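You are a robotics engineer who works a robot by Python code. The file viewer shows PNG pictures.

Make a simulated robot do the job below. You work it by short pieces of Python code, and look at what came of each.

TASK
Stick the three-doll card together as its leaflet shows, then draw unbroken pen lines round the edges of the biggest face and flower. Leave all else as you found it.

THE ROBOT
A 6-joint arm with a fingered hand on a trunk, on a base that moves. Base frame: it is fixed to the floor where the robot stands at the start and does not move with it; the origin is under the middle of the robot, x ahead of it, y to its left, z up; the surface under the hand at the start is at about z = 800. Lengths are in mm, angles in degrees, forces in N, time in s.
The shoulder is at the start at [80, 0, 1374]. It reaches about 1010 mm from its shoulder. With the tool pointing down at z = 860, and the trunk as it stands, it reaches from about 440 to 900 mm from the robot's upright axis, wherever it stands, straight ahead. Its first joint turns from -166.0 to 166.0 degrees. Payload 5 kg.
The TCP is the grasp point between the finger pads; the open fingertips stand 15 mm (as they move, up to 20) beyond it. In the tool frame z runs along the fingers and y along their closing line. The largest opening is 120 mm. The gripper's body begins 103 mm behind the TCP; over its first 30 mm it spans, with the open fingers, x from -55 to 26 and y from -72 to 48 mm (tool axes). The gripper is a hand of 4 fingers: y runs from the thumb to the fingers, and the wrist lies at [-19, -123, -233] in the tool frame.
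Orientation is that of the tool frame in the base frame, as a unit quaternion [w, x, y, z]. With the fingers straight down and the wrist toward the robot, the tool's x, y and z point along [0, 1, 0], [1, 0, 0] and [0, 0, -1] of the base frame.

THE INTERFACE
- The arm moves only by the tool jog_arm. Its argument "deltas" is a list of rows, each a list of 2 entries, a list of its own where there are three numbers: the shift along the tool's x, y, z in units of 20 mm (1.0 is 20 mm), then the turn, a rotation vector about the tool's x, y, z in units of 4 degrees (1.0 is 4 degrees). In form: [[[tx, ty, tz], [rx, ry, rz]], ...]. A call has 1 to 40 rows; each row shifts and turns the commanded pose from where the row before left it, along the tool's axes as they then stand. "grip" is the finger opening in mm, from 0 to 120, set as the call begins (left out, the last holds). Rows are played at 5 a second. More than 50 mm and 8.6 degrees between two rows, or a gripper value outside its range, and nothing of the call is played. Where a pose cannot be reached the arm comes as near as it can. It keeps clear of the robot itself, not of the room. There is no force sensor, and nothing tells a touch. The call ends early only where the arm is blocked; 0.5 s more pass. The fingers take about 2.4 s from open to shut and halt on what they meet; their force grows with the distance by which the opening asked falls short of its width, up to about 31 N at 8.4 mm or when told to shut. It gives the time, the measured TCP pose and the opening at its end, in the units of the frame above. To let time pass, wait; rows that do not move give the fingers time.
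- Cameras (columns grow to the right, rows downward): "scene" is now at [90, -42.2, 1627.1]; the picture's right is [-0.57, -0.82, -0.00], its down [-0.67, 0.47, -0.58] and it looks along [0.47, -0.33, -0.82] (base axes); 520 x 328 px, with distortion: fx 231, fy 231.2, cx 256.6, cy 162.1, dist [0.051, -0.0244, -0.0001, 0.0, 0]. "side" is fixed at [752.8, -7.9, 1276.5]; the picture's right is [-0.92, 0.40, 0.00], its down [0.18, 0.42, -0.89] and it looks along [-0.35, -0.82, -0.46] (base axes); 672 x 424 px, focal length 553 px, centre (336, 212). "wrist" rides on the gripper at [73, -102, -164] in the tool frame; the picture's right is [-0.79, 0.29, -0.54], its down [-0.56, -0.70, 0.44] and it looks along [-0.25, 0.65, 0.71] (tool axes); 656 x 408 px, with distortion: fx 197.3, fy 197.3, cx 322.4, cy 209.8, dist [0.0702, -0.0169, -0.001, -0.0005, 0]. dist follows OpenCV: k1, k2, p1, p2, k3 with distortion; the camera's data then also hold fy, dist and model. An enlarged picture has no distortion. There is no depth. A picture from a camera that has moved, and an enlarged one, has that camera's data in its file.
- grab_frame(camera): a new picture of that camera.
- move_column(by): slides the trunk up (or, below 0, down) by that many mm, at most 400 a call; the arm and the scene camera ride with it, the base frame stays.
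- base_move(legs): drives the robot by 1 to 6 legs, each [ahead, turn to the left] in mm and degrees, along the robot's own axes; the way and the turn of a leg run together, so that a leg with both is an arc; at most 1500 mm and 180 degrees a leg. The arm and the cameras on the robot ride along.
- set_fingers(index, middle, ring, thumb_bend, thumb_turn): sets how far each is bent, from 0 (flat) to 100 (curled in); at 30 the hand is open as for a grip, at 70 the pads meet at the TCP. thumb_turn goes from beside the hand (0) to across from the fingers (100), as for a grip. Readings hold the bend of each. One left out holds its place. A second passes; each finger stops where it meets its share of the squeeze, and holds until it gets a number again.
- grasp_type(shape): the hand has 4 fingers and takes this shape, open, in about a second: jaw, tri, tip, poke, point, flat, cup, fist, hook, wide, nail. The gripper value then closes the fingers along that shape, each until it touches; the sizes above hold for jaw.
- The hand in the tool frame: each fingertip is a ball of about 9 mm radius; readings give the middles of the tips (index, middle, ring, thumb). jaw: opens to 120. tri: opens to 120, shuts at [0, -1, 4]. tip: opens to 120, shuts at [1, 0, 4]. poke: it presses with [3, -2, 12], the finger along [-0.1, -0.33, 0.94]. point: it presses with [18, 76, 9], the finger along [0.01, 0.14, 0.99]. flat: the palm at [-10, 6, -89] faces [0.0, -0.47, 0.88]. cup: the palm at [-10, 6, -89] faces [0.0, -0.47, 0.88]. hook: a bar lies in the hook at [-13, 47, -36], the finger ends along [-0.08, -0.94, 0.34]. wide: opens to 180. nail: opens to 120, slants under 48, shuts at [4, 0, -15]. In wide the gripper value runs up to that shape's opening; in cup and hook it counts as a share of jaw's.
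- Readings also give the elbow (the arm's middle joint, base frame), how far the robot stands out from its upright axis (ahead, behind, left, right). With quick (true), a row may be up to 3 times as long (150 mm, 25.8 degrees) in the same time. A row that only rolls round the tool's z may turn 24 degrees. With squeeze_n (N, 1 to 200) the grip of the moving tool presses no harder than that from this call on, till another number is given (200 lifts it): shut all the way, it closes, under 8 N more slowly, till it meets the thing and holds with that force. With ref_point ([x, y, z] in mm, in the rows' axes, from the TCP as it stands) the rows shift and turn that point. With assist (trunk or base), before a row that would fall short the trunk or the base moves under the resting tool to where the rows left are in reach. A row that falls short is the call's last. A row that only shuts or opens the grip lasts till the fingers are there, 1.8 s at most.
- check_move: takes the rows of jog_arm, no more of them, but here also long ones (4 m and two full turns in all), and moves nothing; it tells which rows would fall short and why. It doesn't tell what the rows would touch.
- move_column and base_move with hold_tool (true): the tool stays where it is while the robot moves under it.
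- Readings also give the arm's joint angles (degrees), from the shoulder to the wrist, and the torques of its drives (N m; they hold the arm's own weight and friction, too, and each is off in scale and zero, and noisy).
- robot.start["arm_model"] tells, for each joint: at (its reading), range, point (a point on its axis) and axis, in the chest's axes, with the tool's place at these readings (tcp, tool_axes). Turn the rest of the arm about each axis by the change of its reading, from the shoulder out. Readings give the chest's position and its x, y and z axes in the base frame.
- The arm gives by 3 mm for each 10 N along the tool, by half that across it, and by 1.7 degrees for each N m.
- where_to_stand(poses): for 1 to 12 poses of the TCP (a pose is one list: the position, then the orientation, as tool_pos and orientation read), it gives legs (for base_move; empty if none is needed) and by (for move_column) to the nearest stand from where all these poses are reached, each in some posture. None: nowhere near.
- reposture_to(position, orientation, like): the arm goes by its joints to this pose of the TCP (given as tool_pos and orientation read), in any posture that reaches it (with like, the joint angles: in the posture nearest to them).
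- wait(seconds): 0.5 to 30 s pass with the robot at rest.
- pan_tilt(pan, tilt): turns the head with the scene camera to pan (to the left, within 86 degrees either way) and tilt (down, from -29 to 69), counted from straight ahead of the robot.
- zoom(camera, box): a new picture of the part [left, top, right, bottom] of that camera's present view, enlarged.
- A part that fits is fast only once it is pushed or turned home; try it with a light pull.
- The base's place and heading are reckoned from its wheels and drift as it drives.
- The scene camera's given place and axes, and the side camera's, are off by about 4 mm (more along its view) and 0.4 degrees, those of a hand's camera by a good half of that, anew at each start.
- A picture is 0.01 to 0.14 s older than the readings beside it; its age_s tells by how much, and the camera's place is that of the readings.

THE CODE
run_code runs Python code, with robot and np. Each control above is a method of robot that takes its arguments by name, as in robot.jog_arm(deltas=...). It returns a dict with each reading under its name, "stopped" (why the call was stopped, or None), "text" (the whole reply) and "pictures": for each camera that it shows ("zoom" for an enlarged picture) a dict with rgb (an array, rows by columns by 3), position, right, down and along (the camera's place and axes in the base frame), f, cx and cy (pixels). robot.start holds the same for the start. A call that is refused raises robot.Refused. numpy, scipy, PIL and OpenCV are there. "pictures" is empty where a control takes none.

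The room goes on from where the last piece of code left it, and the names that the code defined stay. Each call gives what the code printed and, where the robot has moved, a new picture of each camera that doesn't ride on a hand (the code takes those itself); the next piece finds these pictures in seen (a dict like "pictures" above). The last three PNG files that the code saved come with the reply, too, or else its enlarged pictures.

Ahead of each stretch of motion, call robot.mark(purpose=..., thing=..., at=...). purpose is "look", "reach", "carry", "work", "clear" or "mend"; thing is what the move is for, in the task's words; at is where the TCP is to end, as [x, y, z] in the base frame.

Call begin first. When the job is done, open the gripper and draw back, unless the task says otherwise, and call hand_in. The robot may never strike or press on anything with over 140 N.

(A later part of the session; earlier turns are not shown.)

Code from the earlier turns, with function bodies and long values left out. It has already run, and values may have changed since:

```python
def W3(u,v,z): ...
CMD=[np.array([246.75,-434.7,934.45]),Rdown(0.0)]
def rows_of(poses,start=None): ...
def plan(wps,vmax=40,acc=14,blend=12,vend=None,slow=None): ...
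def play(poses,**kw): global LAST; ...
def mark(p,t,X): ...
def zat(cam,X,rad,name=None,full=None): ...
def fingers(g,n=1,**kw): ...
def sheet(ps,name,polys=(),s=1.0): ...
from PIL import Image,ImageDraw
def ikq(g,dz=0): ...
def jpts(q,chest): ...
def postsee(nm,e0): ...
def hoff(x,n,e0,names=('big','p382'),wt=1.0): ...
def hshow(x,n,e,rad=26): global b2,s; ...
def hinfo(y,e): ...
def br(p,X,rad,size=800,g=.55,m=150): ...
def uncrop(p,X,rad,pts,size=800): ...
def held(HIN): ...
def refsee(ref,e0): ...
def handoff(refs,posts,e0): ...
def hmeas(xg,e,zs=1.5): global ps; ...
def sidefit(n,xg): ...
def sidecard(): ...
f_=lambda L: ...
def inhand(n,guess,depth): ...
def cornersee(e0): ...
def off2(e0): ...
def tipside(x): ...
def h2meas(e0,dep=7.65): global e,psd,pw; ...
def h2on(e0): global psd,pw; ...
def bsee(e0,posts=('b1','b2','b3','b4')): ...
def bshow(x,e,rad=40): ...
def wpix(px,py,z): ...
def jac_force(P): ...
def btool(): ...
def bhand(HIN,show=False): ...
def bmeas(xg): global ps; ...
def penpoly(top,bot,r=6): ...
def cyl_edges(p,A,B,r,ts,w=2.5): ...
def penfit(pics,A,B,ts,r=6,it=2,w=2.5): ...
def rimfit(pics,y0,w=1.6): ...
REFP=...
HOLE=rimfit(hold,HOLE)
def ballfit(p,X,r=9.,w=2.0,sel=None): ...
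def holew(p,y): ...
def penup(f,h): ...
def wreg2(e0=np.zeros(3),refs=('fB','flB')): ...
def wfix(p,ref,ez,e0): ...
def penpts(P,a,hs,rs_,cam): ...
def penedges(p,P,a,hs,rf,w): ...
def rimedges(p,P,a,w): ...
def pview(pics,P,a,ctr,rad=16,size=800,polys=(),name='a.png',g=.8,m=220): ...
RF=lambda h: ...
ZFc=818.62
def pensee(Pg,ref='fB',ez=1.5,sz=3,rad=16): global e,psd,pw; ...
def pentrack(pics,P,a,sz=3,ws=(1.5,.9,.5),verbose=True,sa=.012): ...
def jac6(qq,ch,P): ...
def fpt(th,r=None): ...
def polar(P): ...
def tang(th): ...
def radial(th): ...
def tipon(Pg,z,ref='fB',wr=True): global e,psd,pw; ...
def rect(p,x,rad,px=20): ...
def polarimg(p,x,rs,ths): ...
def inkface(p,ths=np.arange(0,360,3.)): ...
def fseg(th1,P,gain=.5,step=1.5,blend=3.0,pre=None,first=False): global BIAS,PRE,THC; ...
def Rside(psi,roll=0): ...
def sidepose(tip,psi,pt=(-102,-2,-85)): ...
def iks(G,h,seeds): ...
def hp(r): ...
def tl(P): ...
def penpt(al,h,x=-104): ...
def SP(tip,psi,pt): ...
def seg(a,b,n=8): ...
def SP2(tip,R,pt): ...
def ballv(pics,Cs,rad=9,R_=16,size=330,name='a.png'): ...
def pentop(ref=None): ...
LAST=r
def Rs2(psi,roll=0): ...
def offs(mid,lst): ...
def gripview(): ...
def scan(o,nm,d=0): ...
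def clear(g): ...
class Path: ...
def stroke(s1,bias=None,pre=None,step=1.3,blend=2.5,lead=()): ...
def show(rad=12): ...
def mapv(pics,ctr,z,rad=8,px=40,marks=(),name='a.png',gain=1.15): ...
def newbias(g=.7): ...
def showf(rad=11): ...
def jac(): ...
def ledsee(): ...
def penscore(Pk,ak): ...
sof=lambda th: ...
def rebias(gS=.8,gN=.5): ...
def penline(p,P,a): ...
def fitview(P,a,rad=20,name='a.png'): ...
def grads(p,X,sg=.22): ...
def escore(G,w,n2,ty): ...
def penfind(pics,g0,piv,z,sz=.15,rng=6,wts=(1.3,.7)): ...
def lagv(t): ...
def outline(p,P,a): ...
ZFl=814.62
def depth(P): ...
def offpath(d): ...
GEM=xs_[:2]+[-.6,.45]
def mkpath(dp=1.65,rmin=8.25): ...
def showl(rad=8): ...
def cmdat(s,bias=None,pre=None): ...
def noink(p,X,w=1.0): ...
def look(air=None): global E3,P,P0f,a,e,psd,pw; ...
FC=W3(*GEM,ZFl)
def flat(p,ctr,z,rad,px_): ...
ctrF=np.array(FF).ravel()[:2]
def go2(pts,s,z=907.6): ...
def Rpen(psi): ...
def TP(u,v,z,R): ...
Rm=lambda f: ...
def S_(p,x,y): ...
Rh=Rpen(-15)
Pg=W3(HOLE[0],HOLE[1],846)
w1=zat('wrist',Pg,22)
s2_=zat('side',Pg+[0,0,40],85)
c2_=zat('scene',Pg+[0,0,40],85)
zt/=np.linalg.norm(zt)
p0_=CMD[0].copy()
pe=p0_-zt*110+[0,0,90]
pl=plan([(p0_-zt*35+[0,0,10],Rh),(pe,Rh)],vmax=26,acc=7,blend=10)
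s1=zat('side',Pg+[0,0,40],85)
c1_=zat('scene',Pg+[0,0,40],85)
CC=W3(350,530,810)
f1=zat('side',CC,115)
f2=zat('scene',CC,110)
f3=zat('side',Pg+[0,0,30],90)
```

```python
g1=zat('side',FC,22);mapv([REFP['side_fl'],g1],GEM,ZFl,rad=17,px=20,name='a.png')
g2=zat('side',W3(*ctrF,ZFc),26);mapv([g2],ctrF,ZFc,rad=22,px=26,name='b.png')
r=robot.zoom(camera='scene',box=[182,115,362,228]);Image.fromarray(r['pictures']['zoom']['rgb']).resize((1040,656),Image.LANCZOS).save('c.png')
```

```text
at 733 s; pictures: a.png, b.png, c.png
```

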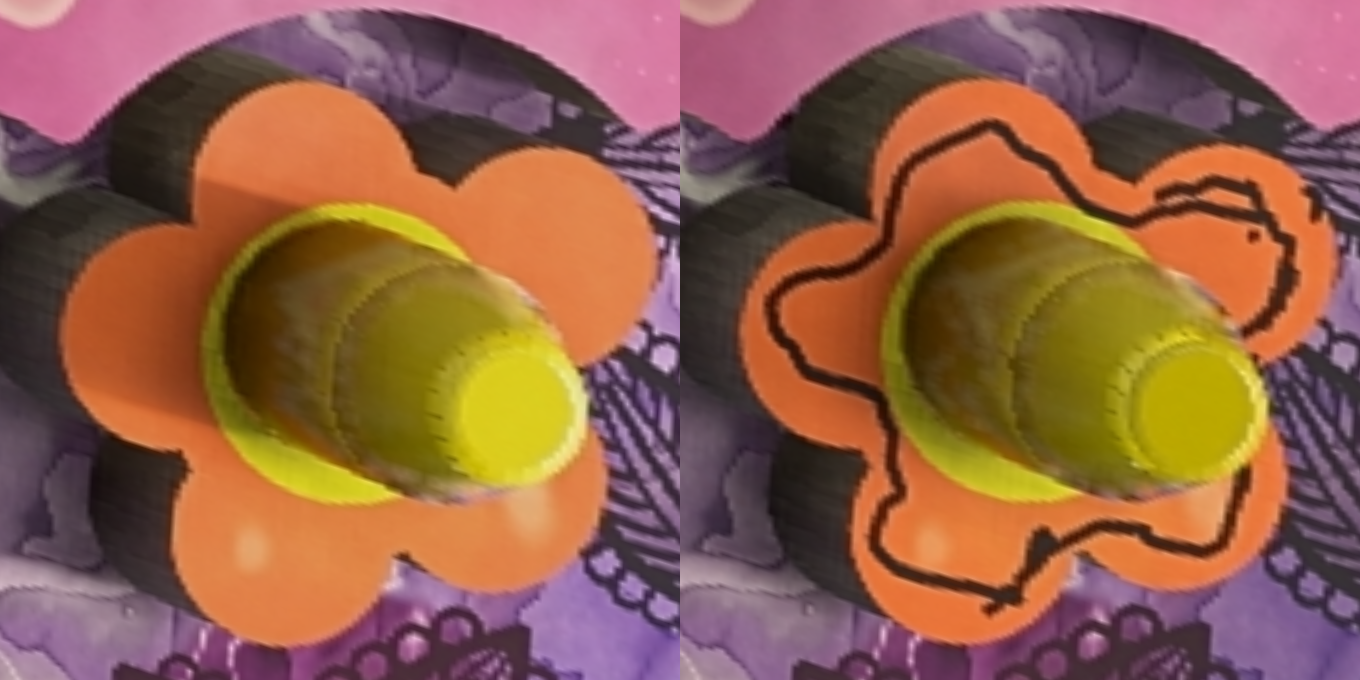

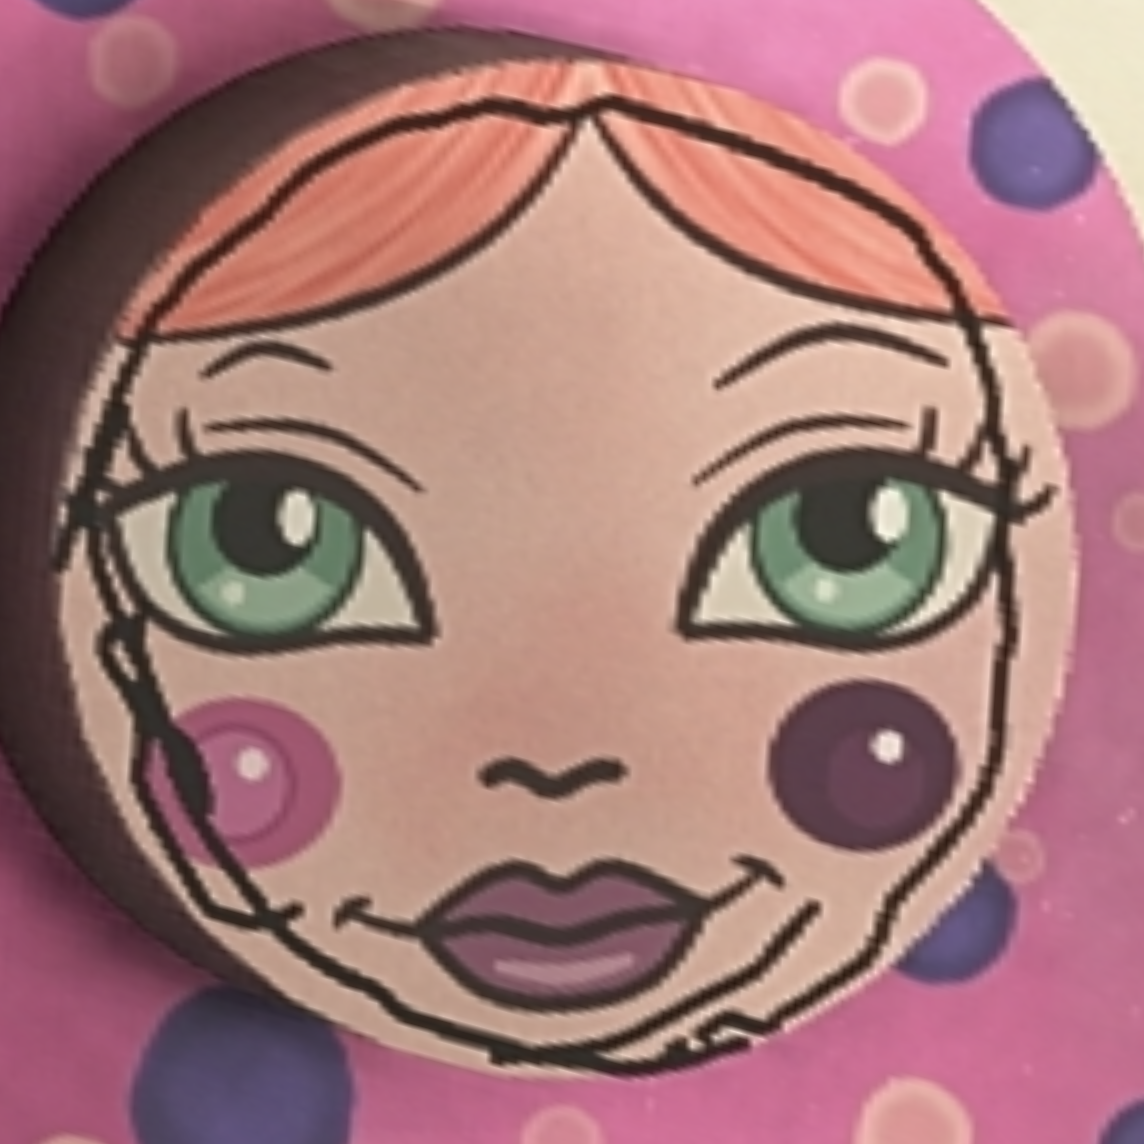

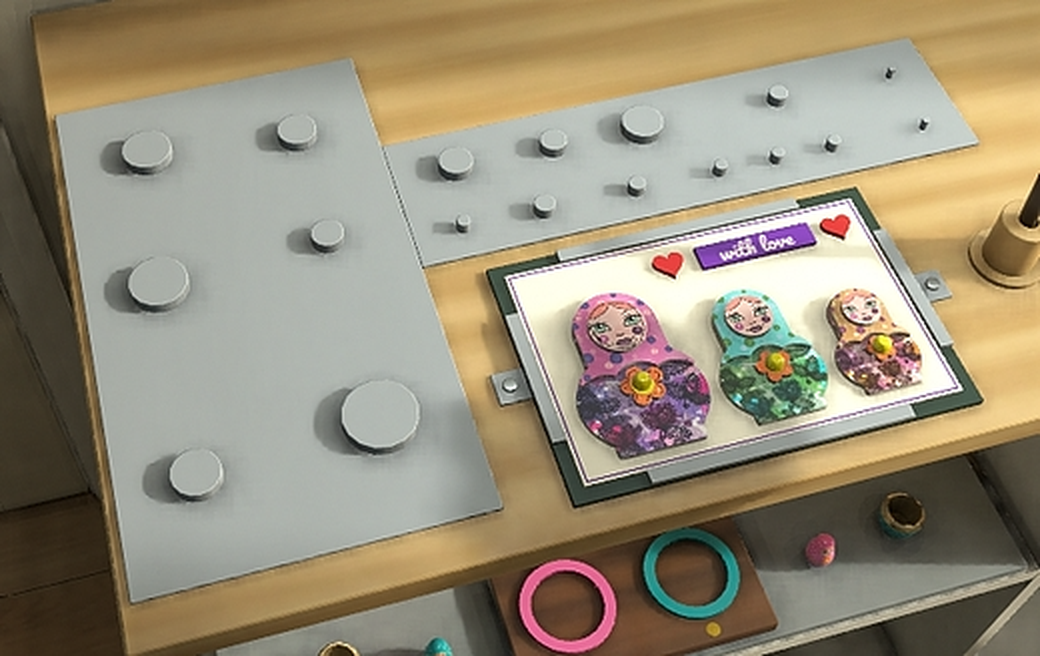

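Request:
hand_in()

```text
Handed in.
```

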